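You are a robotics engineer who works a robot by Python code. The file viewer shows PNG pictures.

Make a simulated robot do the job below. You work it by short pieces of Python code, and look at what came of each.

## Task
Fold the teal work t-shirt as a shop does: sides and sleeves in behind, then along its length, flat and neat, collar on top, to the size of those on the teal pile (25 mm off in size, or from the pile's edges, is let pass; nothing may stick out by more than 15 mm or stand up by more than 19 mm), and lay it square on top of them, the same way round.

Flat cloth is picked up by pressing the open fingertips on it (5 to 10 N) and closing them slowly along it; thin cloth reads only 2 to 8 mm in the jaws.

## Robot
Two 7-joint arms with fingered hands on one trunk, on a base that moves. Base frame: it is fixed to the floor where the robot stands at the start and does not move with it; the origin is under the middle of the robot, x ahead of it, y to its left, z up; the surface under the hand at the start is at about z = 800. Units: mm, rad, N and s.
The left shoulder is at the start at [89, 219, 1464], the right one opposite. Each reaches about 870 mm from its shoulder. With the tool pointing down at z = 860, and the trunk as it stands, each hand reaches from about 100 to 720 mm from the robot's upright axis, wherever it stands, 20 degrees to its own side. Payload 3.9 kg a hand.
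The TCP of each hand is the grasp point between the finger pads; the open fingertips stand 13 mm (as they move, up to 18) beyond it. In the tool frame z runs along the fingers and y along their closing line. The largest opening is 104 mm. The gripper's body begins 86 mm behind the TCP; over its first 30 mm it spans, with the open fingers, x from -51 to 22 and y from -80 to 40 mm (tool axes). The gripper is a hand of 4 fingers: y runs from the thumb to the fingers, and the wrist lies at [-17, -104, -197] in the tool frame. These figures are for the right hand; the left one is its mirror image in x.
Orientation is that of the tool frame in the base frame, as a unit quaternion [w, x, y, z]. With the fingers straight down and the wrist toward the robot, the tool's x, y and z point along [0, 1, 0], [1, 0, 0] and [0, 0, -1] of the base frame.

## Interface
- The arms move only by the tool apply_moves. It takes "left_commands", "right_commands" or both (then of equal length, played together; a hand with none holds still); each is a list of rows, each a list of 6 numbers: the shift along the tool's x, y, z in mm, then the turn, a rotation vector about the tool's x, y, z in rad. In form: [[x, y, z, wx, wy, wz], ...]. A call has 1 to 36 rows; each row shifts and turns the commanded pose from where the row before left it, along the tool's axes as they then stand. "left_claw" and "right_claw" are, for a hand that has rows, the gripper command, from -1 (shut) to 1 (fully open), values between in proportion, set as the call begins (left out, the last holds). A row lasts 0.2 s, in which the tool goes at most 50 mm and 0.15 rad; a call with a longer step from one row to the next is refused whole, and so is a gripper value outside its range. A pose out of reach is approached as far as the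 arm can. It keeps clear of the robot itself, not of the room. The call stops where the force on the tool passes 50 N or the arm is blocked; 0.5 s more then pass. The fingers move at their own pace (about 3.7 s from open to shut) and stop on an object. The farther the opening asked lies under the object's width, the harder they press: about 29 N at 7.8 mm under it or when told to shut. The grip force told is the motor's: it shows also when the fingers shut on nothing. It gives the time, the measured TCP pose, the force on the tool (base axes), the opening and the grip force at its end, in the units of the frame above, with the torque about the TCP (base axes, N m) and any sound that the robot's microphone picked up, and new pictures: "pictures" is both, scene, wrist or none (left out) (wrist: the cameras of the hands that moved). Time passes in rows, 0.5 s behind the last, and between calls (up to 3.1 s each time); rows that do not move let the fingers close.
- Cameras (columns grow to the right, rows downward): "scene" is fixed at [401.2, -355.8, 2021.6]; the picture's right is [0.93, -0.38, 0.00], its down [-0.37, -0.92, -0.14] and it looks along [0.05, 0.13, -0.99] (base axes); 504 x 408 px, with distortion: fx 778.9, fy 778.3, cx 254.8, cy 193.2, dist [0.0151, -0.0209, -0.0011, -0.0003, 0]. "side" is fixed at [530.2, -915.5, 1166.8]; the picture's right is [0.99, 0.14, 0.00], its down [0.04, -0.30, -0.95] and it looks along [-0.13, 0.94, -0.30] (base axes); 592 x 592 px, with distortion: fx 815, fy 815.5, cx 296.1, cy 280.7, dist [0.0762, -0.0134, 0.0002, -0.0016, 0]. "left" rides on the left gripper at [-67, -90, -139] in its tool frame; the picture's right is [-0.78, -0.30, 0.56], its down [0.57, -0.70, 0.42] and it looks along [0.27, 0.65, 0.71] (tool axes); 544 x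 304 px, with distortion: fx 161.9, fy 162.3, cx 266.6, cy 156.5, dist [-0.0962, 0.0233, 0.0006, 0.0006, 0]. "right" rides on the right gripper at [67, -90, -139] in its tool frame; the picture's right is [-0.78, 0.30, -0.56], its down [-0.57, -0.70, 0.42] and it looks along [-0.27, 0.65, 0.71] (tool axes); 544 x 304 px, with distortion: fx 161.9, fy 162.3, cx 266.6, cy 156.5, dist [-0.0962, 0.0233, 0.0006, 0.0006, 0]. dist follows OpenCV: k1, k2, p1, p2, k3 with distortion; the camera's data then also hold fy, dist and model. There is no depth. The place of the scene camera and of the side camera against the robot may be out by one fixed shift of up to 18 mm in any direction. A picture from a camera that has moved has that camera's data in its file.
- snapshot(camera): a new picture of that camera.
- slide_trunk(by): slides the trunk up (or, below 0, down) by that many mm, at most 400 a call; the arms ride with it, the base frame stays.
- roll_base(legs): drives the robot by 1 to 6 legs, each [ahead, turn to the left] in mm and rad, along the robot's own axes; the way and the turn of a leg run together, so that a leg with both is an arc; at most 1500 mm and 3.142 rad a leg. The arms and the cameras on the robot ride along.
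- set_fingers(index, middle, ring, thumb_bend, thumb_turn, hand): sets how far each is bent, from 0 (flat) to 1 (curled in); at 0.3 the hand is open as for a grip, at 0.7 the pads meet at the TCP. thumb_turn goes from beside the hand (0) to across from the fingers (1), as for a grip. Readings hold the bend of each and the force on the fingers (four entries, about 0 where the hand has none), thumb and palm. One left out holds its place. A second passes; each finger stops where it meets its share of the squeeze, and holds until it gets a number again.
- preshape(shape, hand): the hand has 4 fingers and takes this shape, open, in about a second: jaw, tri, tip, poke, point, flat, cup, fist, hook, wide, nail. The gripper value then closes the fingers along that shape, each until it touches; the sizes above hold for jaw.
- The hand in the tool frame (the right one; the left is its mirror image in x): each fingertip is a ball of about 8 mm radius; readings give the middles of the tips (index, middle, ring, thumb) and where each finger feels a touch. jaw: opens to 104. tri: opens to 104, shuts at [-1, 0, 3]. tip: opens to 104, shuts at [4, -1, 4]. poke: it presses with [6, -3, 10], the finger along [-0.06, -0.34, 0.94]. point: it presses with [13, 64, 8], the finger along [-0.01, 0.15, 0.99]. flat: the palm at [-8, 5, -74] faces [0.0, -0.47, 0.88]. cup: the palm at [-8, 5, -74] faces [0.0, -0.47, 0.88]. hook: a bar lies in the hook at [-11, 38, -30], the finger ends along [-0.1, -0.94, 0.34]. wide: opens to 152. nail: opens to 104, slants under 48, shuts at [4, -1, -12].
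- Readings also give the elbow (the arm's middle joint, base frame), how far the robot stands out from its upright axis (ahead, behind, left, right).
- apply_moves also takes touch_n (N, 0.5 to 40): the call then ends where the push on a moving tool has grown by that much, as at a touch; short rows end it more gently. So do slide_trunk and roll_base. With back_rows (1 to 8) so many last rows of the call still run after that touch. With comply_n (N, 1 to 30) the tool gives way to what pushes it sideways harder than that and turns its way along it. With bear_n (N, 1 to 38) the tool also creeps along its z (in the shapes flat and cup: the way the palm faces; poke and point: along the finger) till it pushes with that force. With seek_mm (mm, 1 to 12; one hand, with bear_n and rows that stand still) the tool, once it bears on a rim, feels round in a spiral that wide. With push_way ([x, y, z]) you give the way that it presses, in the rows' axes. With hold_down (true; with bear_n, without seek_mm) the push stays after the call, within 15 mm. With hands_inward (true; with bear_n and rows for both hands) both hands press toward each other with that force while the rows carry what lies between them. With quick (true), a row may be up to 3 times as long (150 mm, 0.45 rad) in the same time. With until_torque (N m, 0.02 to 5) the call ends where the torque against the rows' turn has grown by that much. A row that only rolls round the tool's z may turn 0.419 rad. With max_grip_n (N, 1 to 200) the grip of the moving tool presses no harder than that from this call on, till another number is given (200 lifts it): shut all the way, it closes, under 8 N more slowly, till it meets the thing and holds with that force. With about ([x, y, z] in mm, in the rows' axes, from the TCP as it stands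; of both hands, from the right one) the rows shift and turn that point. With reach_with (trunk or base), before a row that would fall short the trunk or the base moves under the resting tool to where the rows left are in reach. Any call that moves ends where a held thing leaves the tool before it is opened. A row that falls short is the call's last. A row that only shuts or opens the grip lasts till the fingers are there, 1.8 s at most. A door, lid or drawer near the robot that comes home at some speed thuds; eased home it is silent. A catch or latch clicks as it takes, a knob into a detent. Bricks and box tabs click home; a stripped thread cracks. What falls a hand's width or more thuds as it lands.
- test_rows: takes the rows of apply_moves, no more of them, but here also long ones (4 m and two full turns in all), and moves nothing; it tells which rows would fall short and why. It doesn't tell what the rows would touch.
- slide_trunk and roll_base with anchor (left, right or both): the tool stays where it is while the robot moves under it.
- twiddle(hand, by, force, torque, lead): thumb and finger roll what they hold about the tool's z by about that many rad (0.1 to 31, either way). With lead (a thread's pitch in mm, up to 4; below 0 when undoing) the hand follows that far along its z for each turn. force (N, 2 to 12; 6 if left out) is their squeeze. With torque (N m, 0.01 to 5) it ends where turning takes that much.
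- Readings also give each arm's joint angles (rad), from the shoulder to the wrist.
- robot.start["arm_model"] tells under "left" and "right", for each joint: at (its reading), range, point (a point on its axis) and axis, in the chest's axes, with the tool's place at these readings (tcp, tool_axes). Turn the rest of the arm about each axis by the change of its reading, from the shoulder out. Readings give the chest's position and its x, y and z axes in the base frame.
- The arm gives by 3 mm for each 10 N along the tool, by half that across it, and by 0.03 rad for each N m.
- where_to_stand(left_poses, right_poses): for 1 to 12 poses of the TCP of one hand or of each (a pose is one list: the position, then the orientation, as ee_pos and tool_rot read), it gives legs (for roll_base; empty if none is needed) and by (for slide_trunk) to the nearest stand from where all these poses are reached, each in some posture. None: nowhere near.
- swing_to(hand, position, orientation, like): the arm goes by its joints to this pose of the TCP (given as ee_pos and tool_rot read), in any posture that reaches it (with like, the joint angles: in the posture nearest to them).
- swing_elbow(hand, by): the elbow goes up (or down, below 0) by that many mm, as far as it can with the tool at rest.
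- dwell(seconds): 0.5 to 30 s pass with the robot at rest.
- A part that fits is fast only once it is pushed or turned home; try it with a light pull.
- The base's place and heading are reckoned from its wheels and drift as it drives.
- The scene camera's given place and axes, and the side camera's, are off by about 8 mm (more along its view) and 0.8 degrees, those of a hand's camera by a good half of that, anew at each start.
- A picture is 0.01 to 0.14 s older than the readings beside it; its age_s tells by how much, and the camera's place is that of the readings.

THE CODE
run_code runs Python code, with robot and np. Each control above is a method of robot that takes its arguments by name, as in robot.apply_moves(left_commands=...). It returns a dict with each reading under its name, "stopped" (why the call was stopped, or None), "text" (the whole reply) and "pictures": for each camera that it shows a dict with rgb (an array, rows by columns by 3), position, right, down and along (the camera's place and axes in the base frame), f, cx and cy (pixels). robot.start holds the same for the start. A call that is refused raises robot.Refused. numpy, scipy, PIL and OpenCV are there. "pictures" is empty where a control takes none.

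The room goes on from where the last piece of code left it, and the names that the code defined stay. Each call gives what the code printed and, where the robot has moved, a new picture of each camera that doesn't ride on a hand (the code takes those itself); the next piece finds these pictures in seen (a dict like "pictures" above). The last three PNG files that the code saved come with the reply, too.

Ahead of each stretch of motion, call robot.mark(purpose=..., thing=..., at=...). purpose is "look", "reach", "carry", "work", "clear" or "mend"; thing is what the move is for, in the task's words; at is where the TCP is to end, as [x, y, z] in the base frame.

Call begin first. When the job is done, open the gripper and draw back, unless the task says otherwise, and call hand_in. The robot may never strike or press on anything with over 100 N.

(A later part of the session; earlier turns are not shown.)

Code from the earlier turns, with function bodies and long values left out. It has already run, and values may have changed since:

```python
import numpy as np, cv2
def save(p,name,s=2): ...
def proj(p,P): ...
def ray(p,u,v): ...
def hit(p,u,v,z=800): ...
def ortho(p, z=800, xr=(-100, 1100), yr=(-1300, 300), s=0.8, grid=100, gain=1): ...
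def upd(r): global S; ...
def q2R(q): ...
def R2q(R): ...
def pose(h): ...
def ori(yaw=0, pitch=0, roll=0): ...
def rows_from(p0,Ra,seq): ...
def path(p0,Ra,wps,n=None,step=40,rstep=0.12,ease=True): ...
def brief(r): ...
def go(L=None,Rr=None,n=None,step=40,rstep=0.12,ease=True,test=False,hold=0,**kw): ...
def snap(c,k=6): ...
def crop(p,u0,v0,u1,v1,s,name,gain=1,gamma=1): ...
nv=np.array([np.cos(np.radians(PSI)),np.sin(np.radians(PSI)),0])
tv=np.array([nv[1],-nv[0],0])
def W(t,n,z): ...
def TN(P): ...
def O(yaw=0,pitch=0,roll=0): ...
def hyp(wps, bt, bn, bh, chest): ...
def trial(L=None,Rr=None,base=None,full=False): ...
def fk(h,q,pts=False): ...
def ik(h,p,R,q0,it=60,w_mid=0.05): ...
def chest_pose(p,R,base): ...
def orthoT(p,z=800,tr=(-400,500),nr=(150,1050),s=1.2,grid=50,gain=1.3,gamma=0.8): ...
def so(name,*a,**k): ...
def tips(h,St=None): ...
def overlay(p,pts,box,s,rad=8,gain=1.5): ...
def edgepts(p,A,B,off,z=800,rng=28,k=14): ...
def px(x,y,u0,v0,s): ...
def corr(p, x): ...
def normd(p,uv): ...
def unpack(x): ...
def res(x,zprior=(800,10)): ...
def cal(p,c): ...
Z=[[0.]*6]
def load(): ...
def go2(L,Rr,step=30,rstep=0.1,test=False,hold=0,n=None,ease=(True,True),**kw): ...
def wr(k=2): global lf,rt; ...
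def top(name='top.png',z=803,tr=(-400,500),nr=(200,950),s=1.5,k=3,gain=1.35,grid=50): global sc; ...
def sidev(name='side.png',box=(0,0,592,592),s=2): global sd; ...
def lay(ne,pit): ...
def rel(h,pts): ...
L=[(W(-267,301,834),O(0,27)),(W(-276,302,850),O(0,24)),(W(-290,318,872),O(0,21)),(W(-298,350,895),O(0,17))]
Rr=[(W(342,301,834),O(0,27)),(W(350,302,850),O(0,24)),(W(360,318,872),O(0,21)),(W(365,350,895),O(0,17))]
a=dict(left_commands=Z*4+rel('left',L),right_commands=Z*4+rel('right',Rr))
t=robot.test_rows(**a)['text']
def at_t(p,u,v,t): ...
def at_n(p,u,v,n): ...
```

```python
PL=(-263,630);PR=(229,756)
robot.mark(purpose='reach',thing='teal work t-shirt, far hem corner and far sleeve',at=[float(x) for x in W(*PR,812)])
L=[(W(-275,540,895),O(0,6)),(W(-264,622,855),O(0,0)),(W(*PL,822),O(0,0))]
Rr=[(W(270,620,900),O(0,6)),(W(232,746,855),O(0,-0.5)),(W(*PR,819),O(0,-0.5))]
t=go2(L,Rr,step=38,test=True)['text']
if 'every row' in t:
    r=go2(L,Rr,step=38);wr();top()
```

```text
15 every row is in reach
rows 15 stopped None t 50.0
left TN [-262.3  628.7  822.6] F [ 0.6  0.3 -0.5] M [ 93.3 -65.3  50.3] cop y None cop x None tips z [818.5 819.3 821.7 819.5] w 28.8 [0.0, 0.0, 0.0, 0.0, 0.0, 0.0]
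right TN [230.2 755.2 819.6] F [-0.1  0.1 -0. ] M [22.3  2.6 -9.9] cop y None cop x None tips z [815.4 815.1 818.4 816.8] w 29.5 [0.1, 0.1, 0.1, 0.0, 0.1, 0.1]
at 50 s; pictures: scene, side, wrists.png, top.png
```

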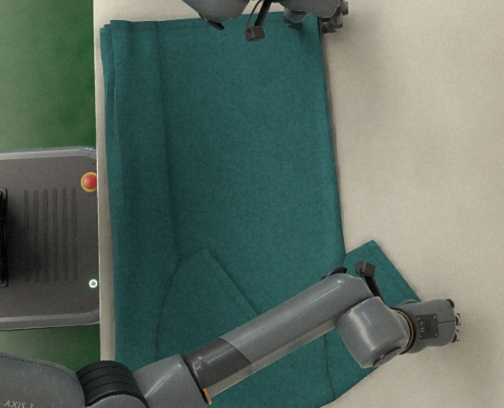

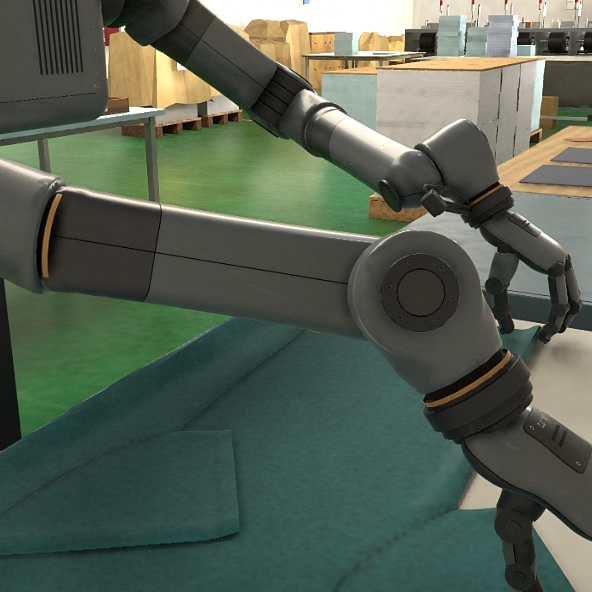

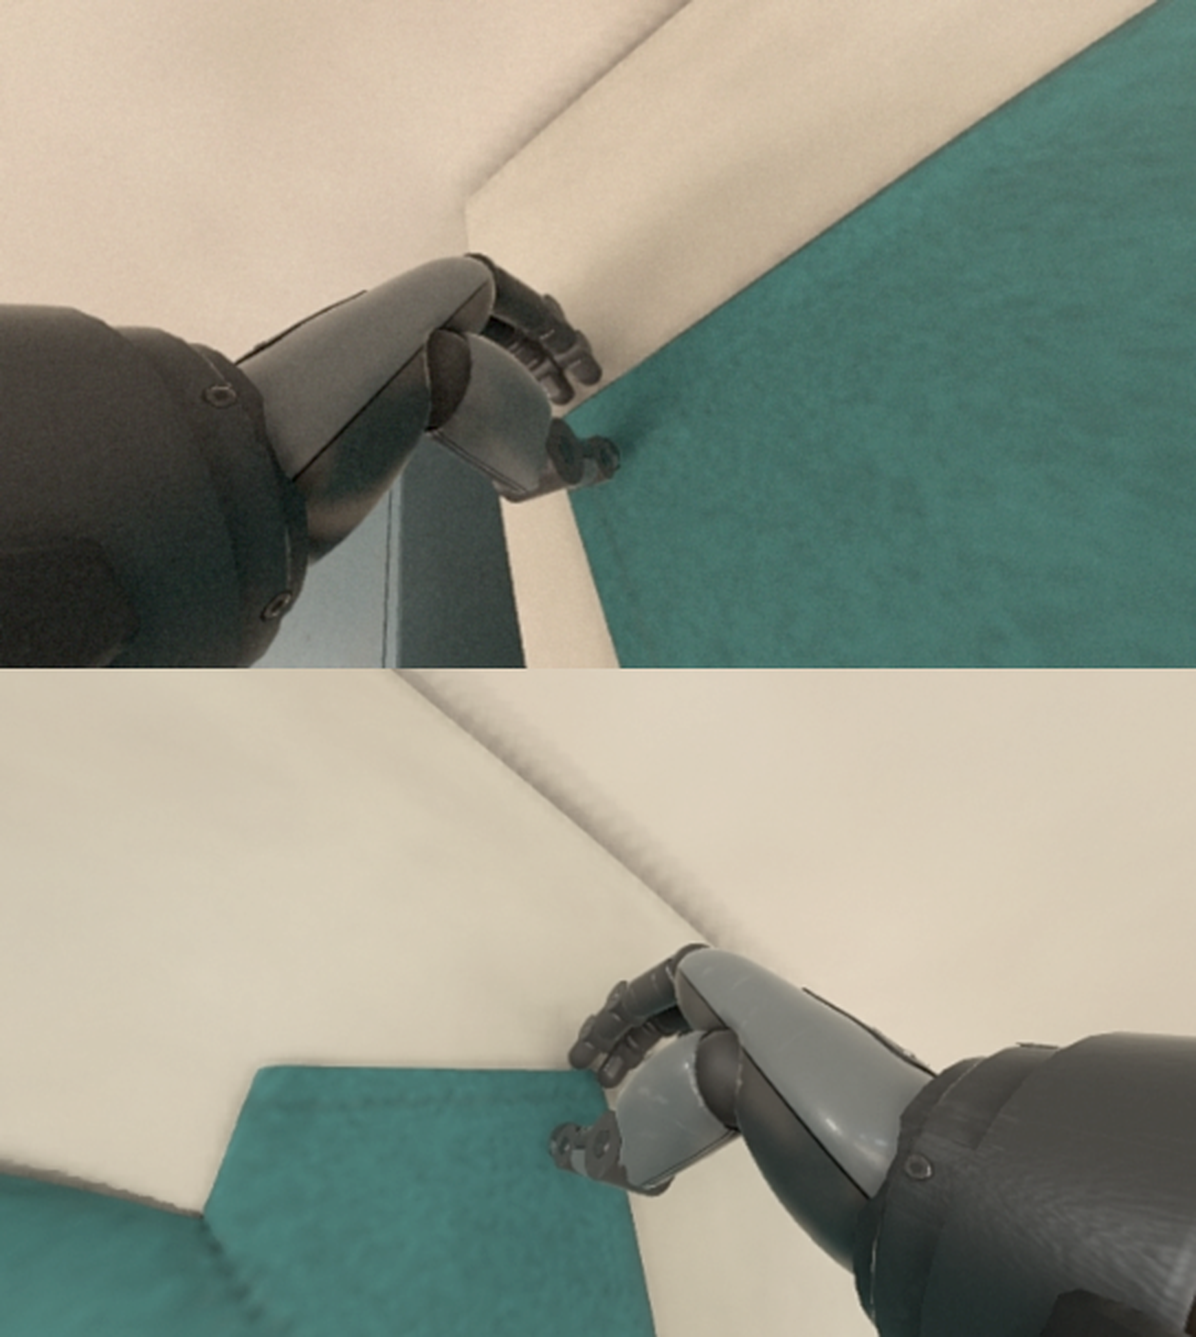

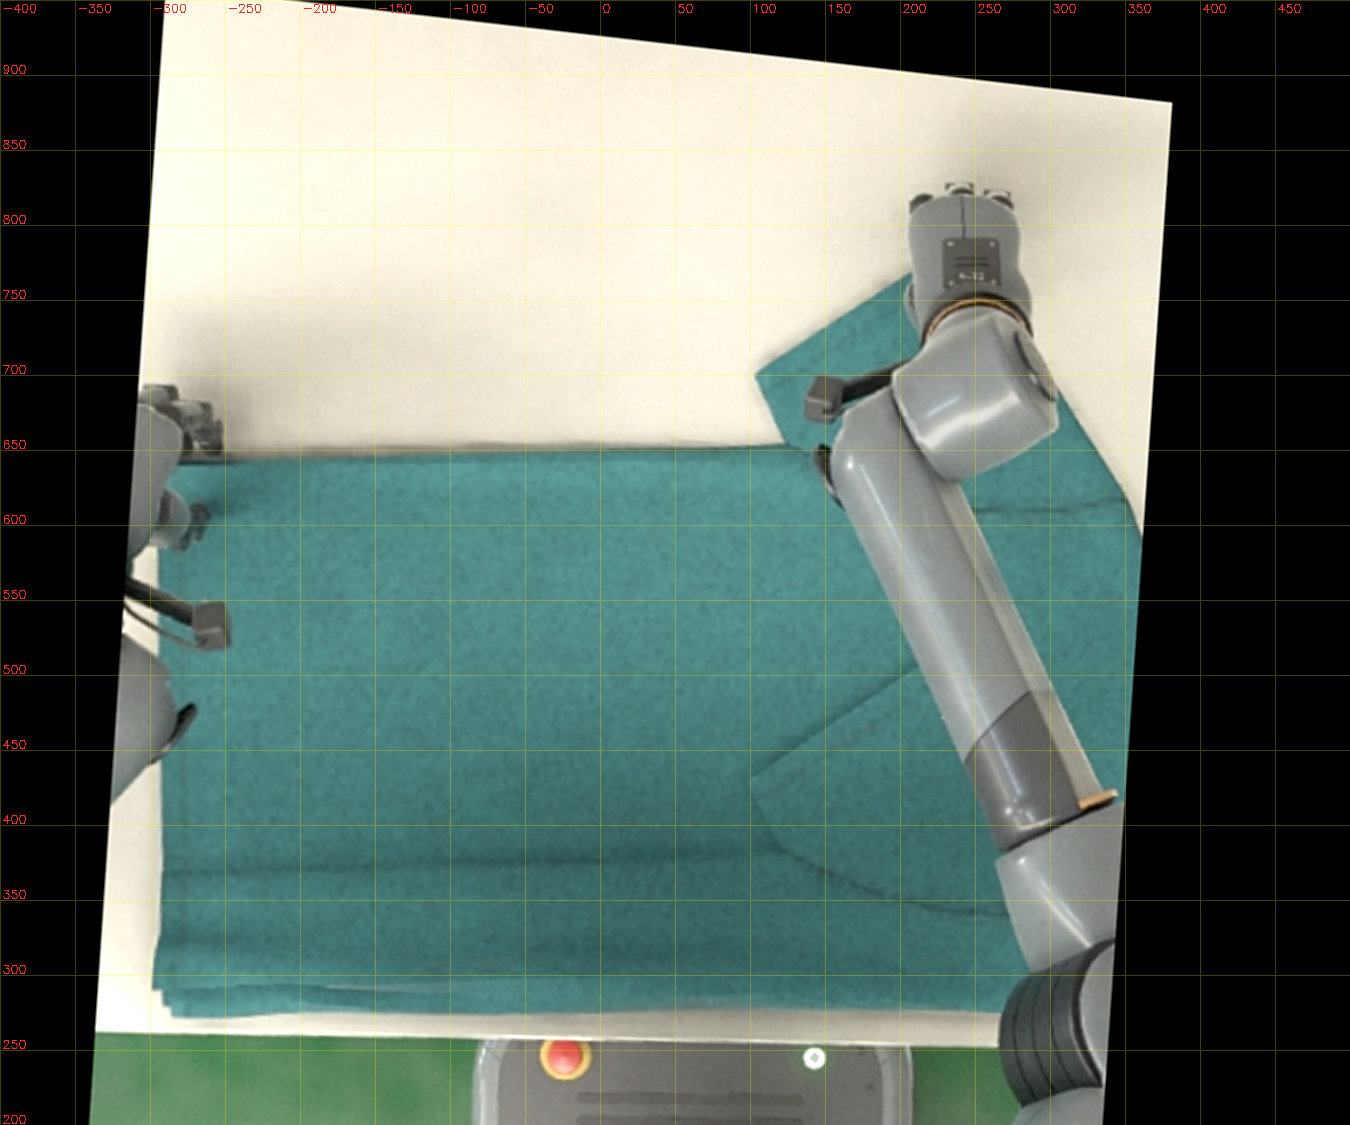

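```python
r=upd(robot.apply_moves(left_commands=Z*8,right_commands=Z*8,bear_n=7));load()
r=upd(robot.apply_moves(left_commands=Z*8,right_commands=Z*8,bear_n=7,left_claw=-1,right_claw=-1));load();wr();sidev('side.png',(350,200,592,592),3)
```

```text
left TN [-262.2  628.9  814.6] F [-0.  -0.1 -6.9] M [197.7 -70.8  20.2] cop y -28.6 cop x -10.3 tips z [810.5 811.3 813.7 811.5] w 30.0 [0.1, 0.1, 0.1, 0.0, 0.0, 0.1]
right TN [229.6 755.9 811.5] F [ 0.4  0.1 -7.5] M [163.3 -47.7  31. ] cop y -21.8 cop x -6.4 tips z [807.3 808.1 810.3 808.6] w 28.5 [0.1, 0.1, 0.0, 0.1, 0.0, 0.1]
left TN [-262.2  628.8  814.5] F [ 0.2 -1.2 -7.1] M [ 59.8 -10.9  20.2] cop y -8.4 cop x -1.5 tips z [810.8 809.9 814.6 811. ] w 0.0 [0.0, 1.3, 0.0, 0.0, 0.0, 0.0]
right TN [229.2 755.1 812.2] F [ 0.9 -0.3 -7.4] M [ 53.1 -29.6  10.3] cop y -7.2 cop x -4.0 tips z [808.3 808.7 811.7 808.5] w 0.0 [0.0, 0.1, 0.0, 0.1, 0.0, 0.0]
at 56 s; pictures: scene, side, wrists.png, side.png
```

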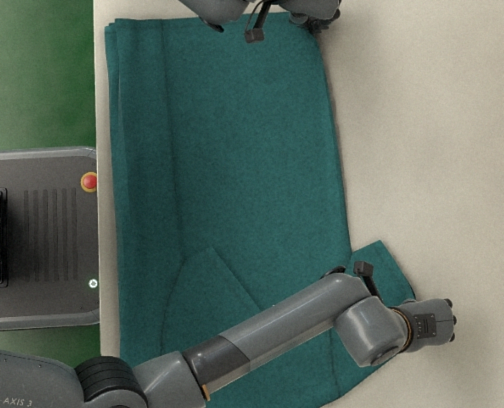

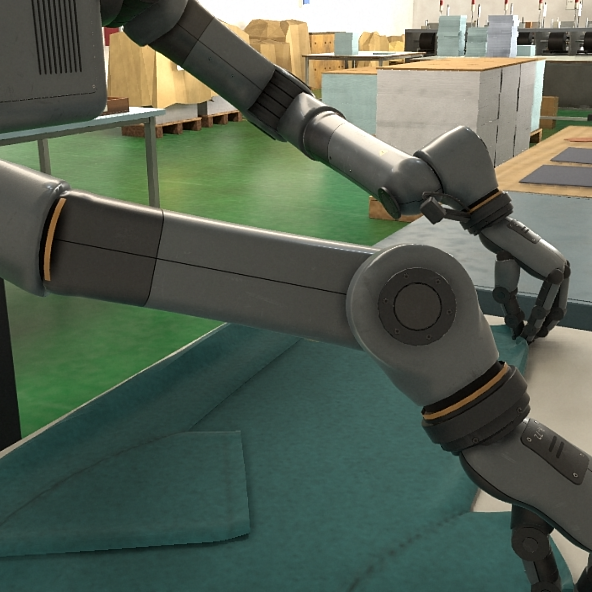

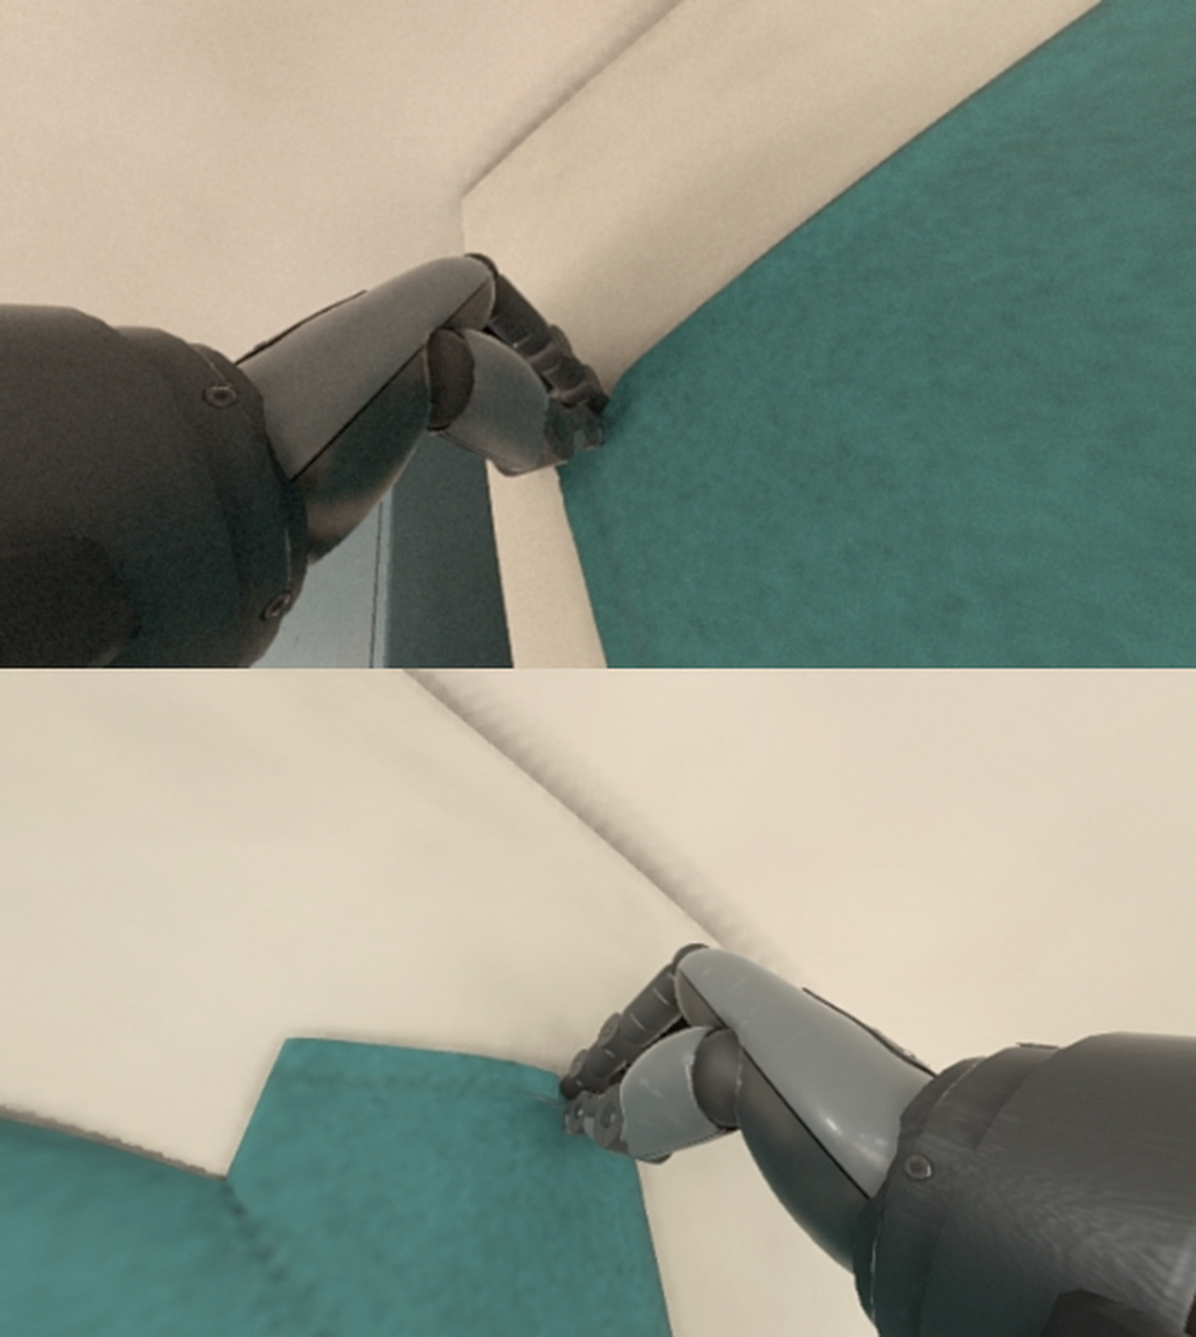

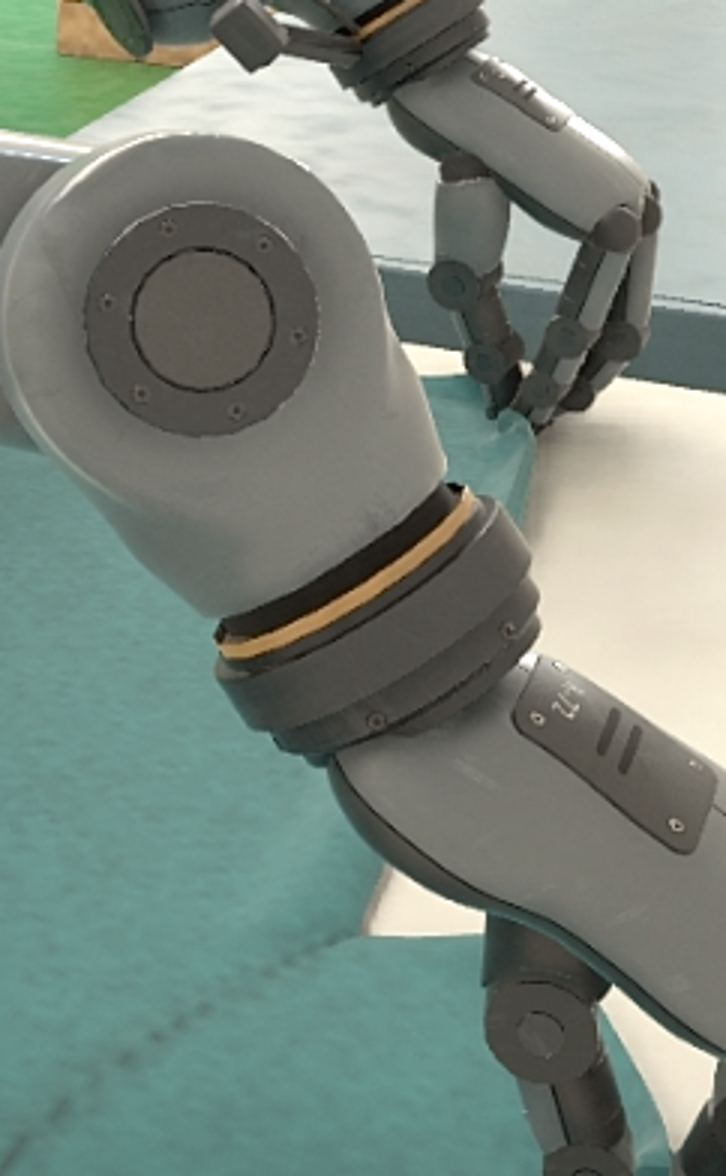

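```python
def arc(th0,th1,k=8):
    L=[];Rr=[]
    for th in np.linspace(th0,th1,k+1)[1:]:
        c,s=np.cos(np.radians(th)),np.sin(np.radians(th));f=th/180
        L.append((W(-263-3*s,558.5+70.5*c,819+58*s+12*f),O(0,45*f)))
        Rr.append((W(229.5+3*s,561.5+193.5*c,816+170*s+17*f),O(0,45*f)))
    return L,Rr
robot.mark(purpose='work',thing='teal work t-shirt: fold the second side and sleeve in',at=[float(x) for x in W(230,368,833)])
t=go2(*arc(0,180,16),test=True)['text']
r=go2(*arc(0,105),step=26);wr();top();sidev()
```

```text
22 every row is in reach
rows 16 stopped None t 59.8
left TN [-266.   541.1  877.4] F [0.1 0.2 0.3] M [ 18.6 -60.7  37. ] cop y None cop x None tips z [874.7 872.8 877.6 870.8] w 0.0 [0.1, 0.1, 0.0, 0.1, 0.0, 0.0]
right TN [231.7 513.3 986.4] F [0.4 0.2 0.1] M [  2.8 -24.3  -0.7] cop y None cop x None tips z [983.8 984.  986.1 980.4] w 0.0 [0.0, 0.0, 0.0, 0.0, 0.1, 0.0]
at 60 s; pictures: scene, side, wrists.png, top.png, side.png
```

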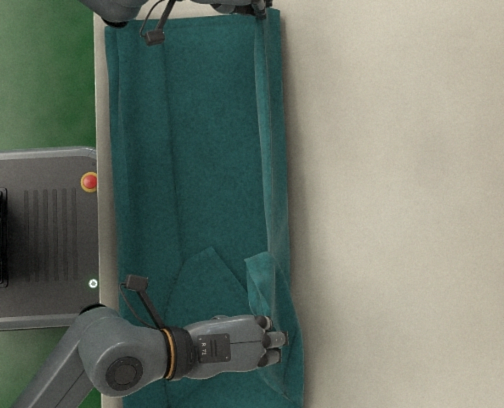

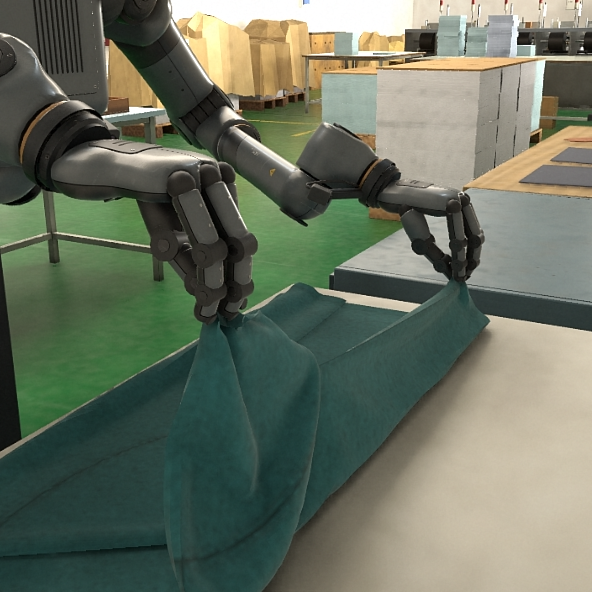

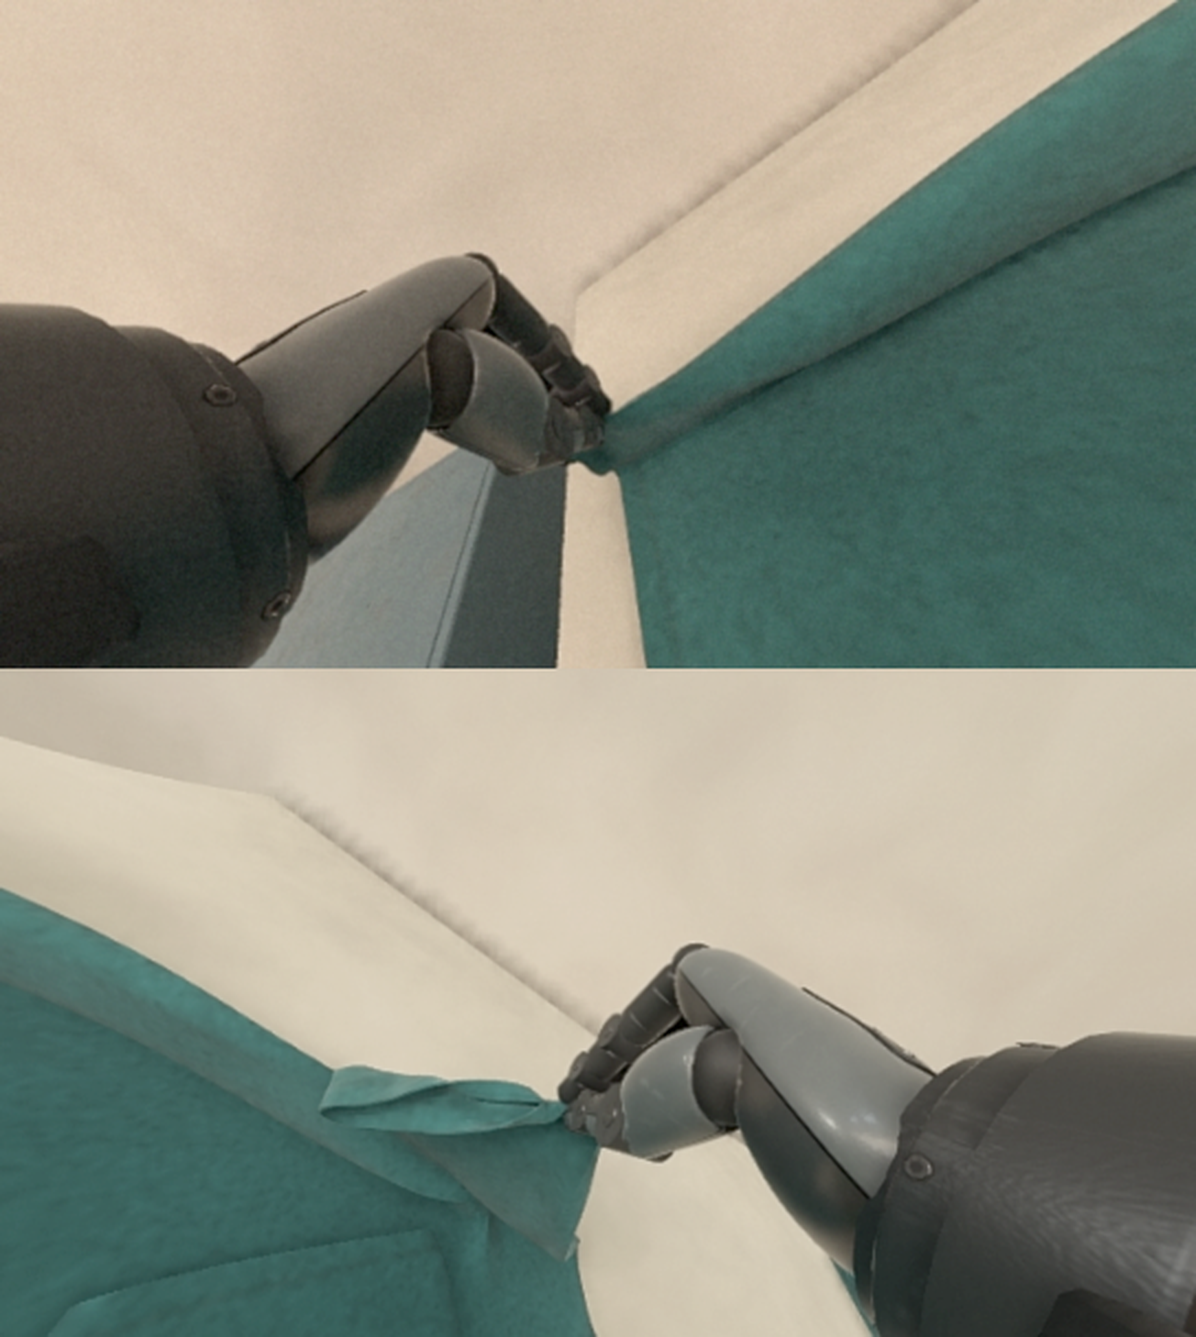

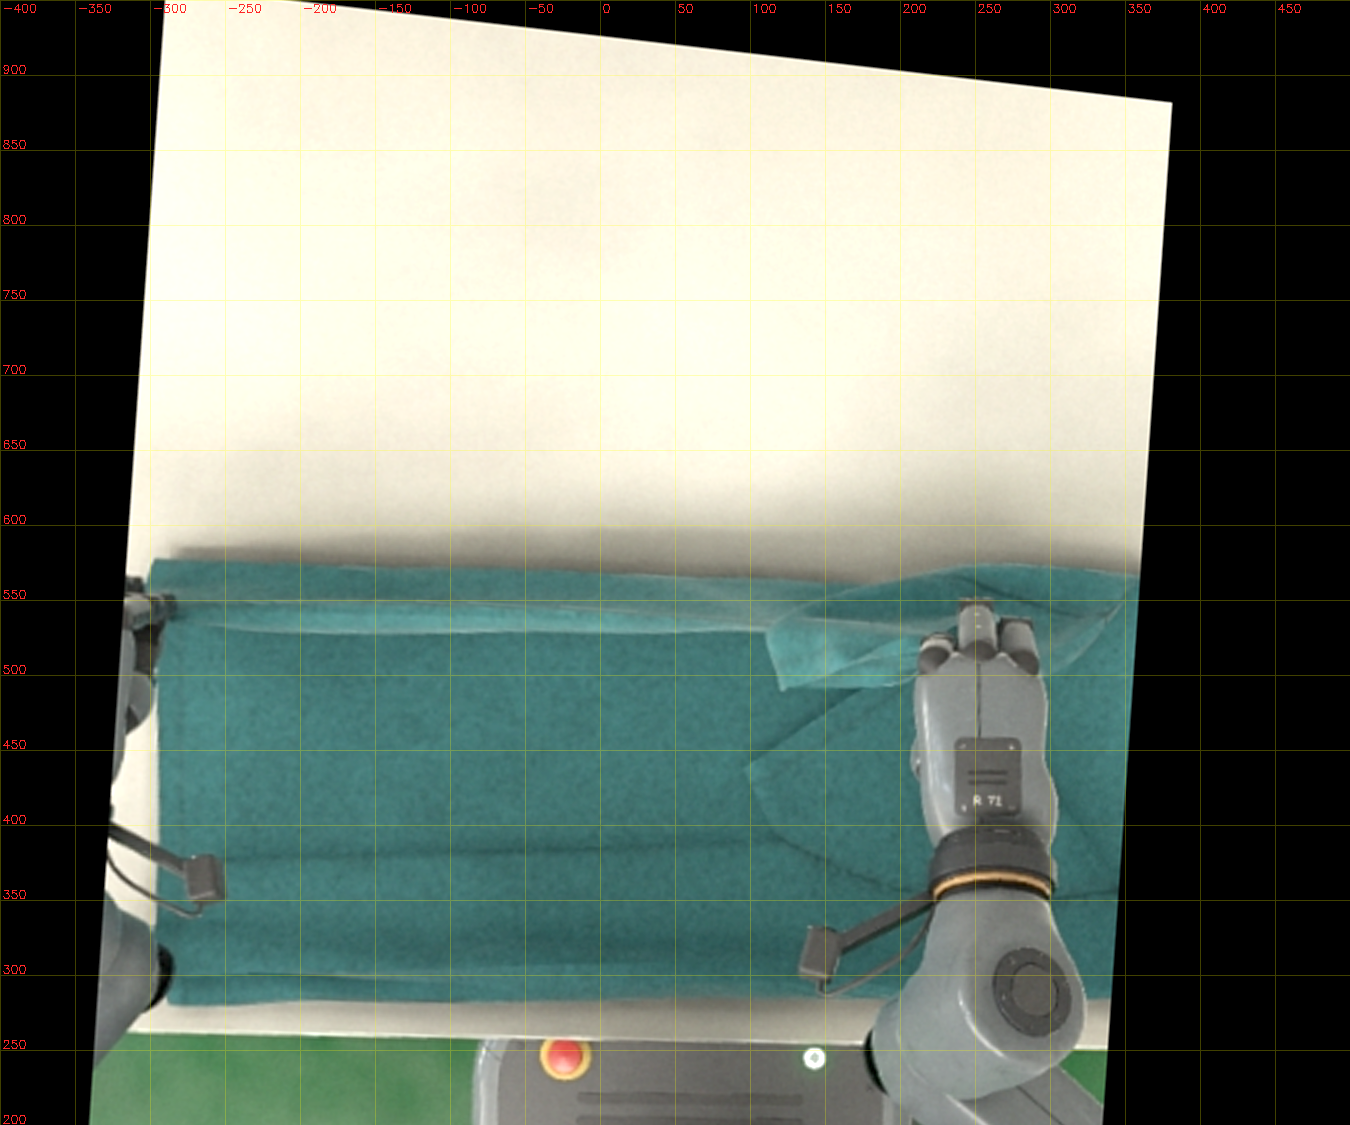

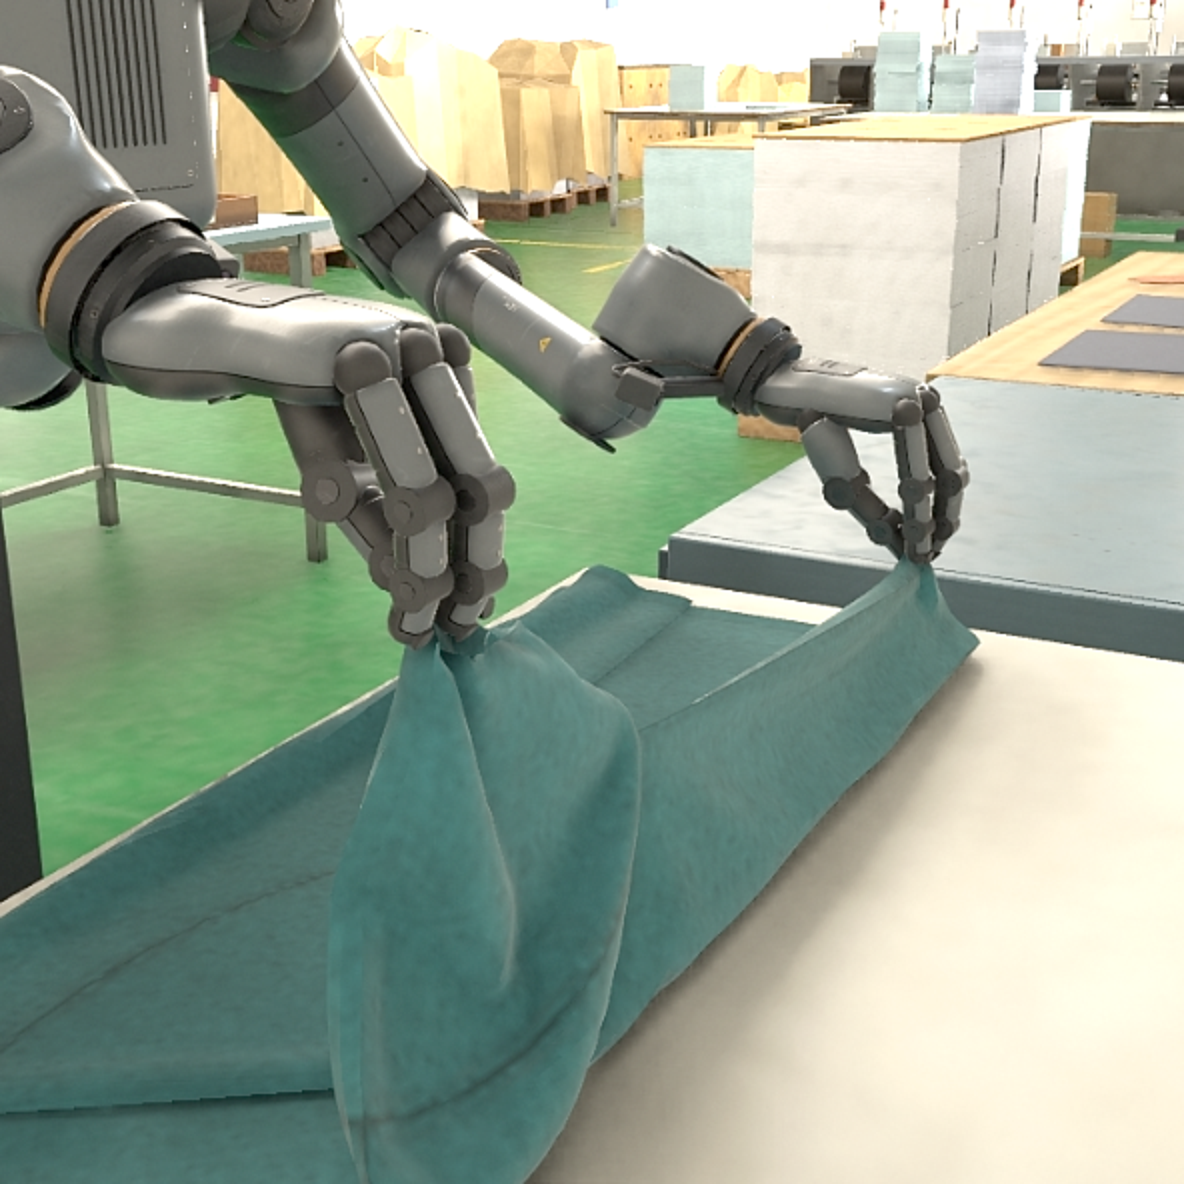

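```python
L=[(W(-267,508,872),O(0,33)),(W(-267,484,856),O(0,40)),(W(-265,487,835),O(0,44))]
Rr=[(W(234,430,955),O(0,33)),(W(235,372,895),O(0,40)),(W(233,366,838),O(0,44))]
r=go2(L,Rr,step=22);wr();top();sidev()
```

```text
rows 13 stopped None t 63.5
left TN [-264.6  486.8  835.2] F [ 0.5 -0.1  0.1] M [ -4.5 -98.9  43.5] cop y None cop x None tips z [833.4 832.  835.7 827.2] w 0.0 [0.0, 0.0, 0.1, 0.0, 0.0, 0.0]
right TN [233.3 365.7 837.3] F [ 0.4  0.1 -0.2] M [-63.9 -49.5   7.7] cop y None cop x None tips z [835.3 837.4 836.9 830.1] w 0.0 [0.1, 0.0, 0.0, 0.1, 0.1, 0.0]
at 63 s; pictures: scene, side, wrists.png, top.png, side.png
```

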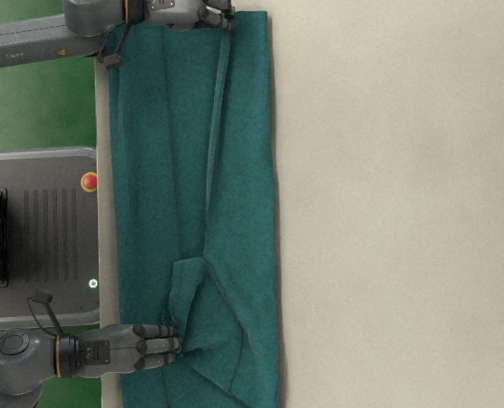

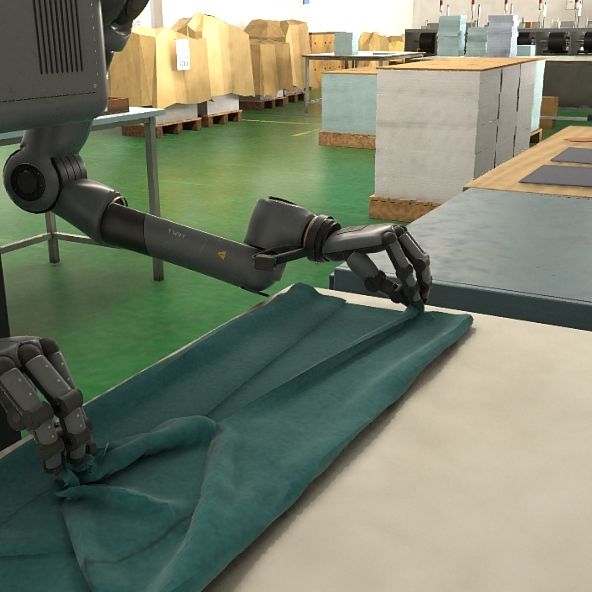

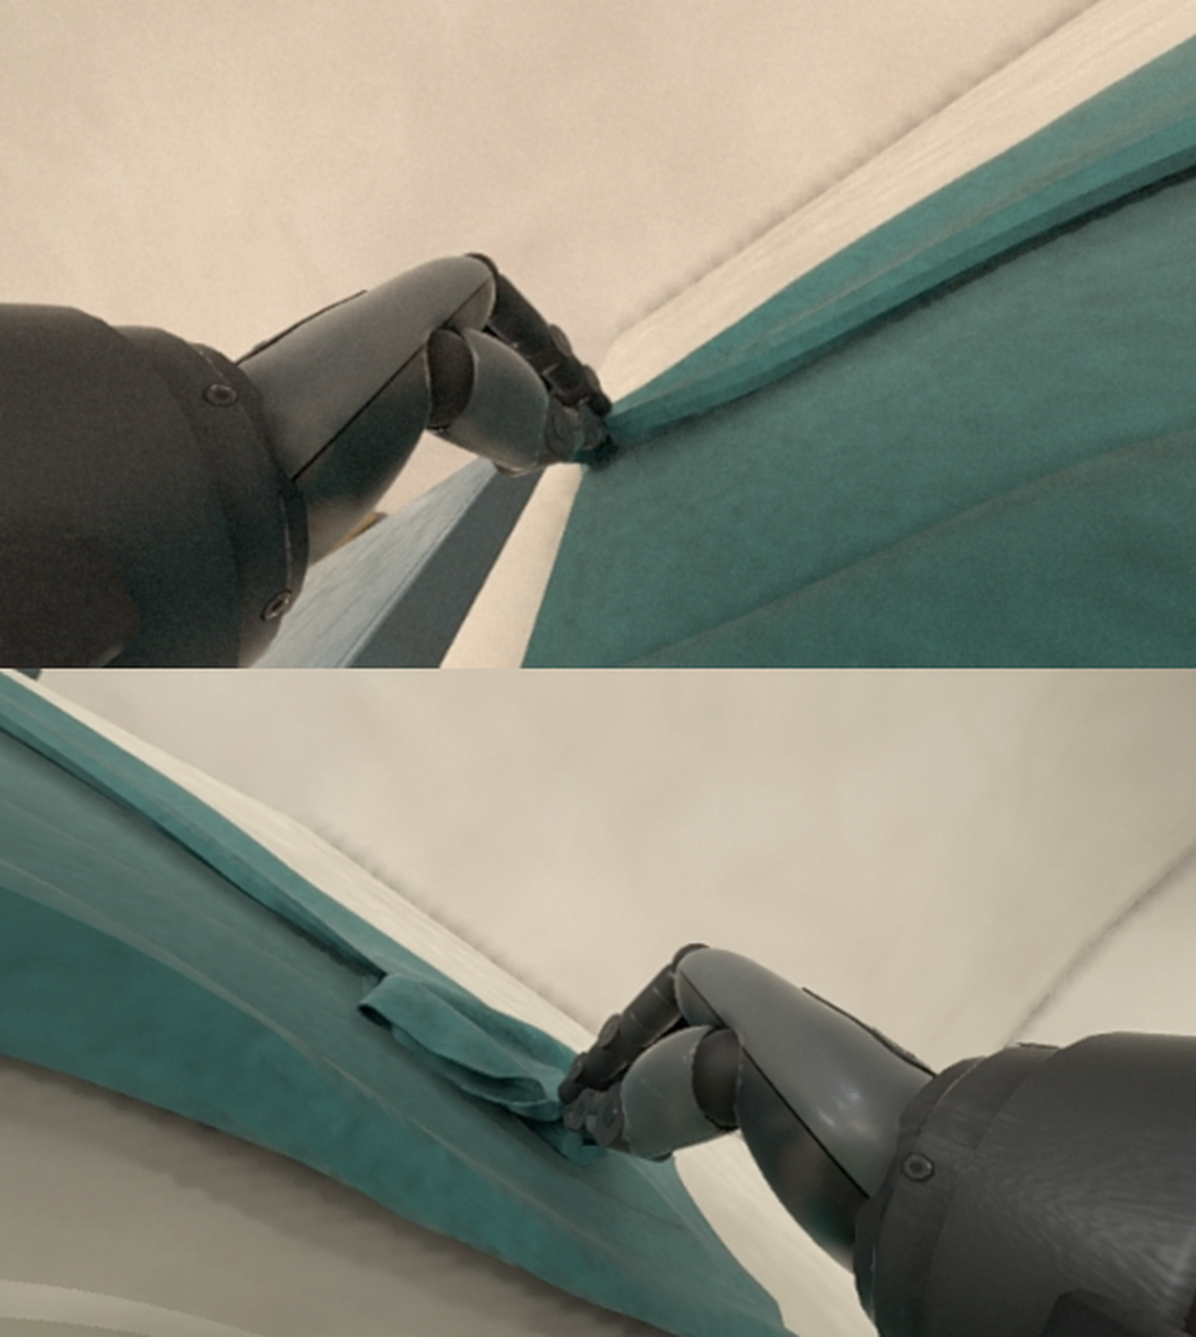

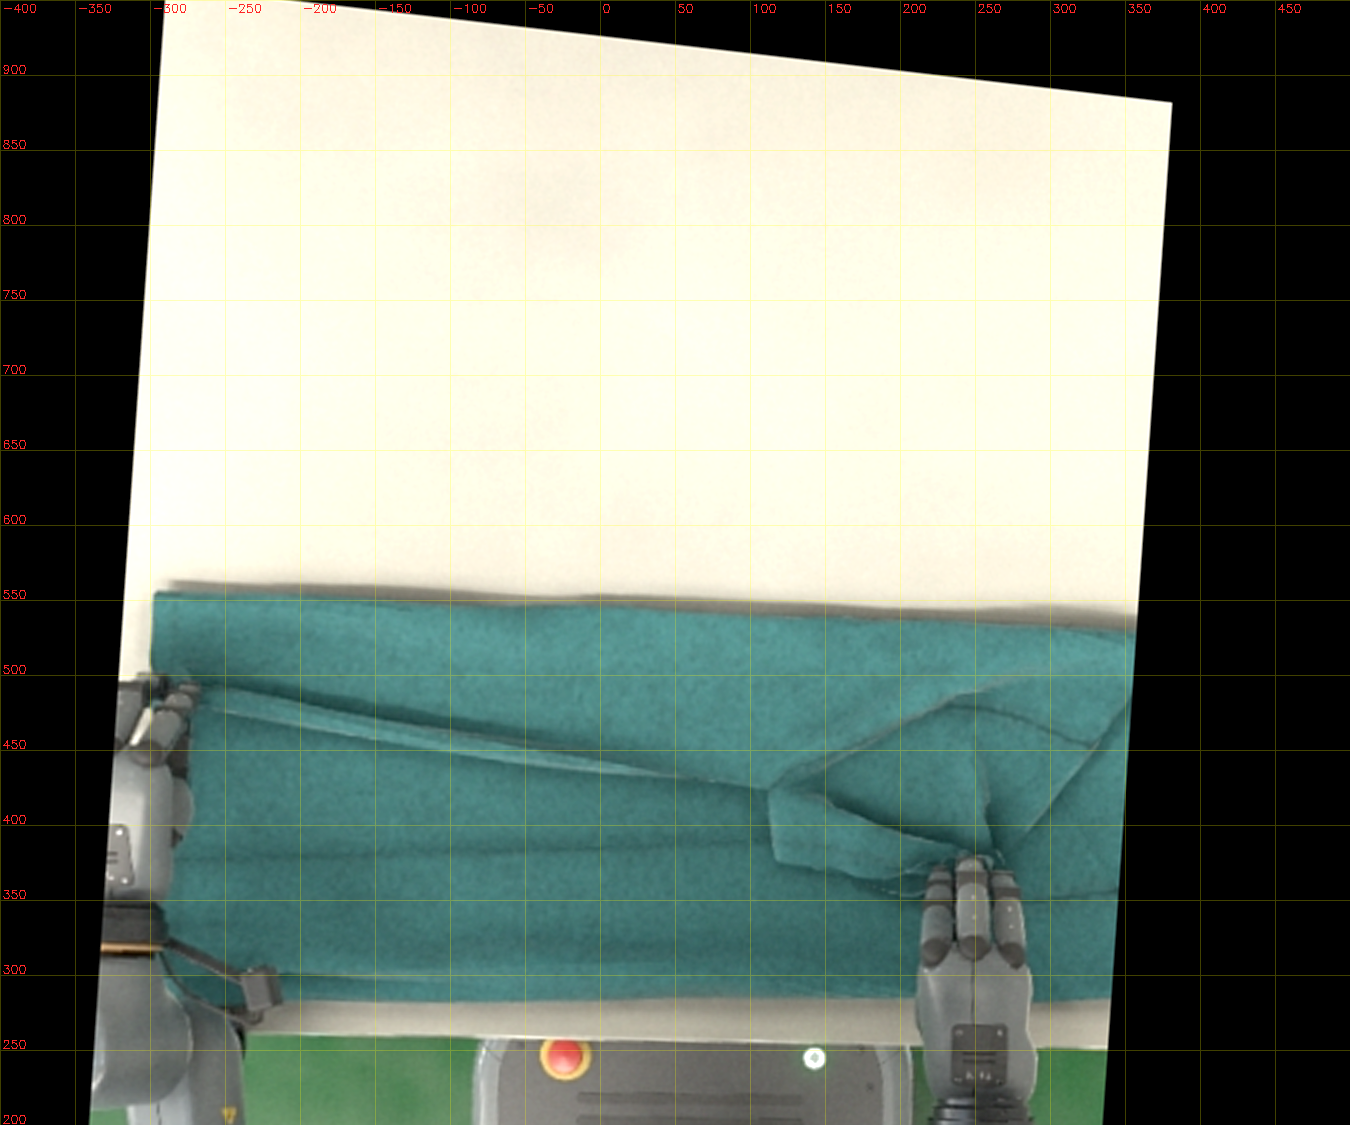

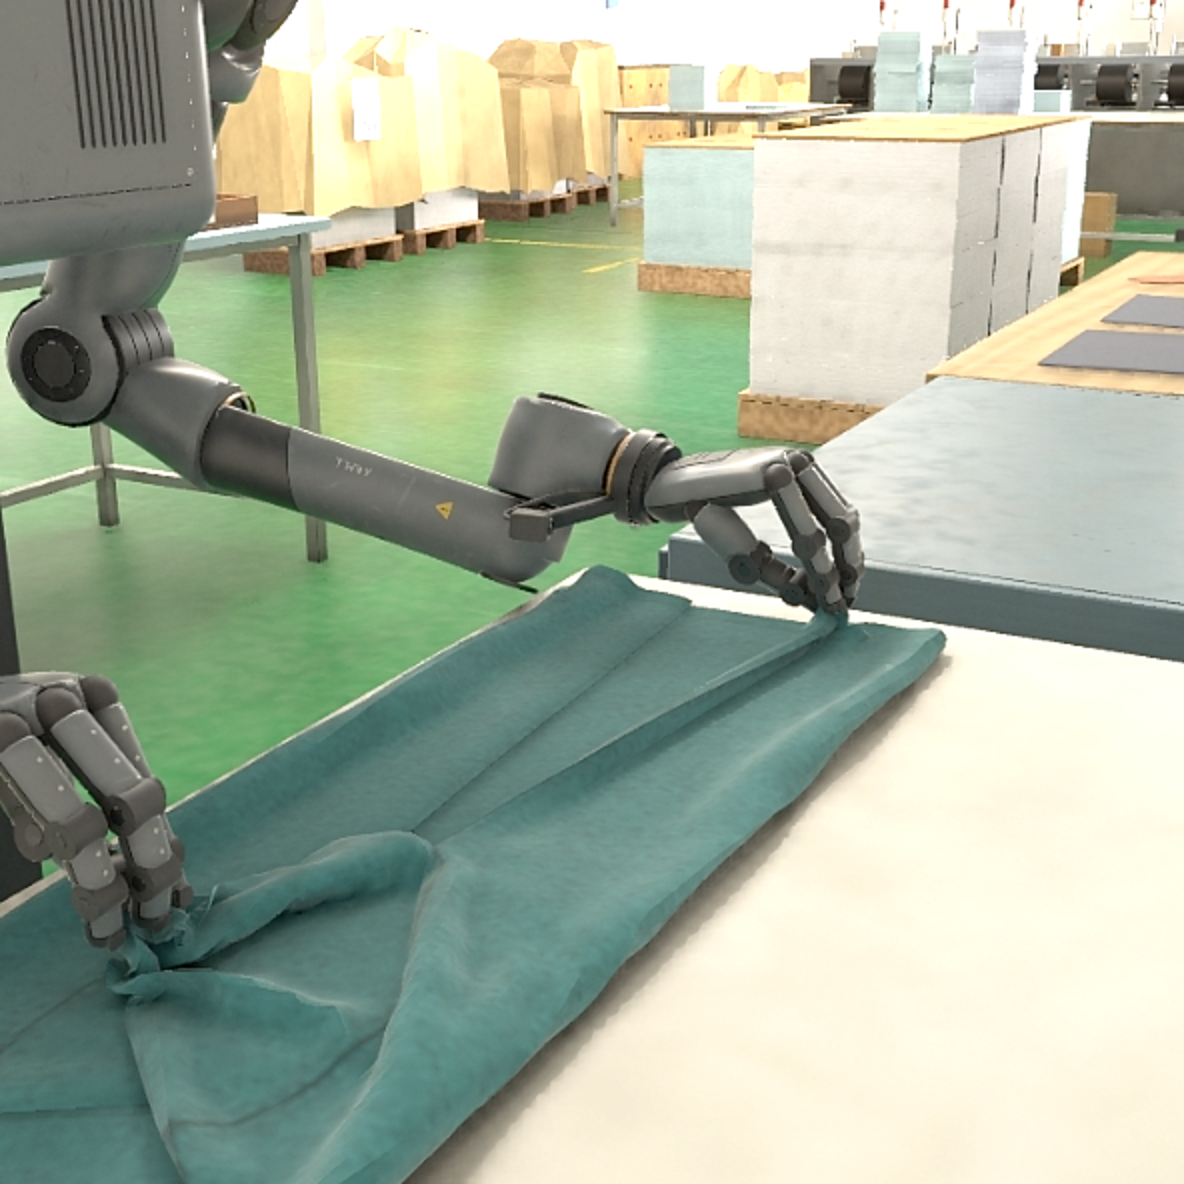

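```python
robot.mark(purpose='mend',thing='teal work t-shirt: second side folded in too far at the collar end',at=[float(x) for x in W(232,366,836)])
L=[(W(-266,515,856),O(0,35)),(W(-267,545,880),O(0,25)),(W(-267,570,876),O(0,18))]
Rr=[(W(236,450,922),O(0,35)),(W(236,540,1005),O(0,25)),(W(234,600,978),O(0,18))]
r=go2(L,Rr,step=30);wr();top();sidev()
```

```text
rows 13 stopped None t 66.6
left TN [-268.1  570.   875.3] F [ 0.3 -0.7  0.3] M [-102.9 -131.5   41.4] cop y None cop x None tips z [872.2 871.1 875.4 870.9] w 0.0 [0.0, 0.0, 0.1, 0.1, 0.0, 0.1]
right TN [233.5 598.9 979.5] F [0.3 0.1 0. ] M [-10.1 -30.    0.6] cop y None cop x None tips z [976.8 976.1 979.2 974.3] w 0.0 [0.0, 0.0, 0.1, 0.0, 0.0, 0.1]
at 68 s; pictures: scene, side, wrists.png, top.png, side.png
```

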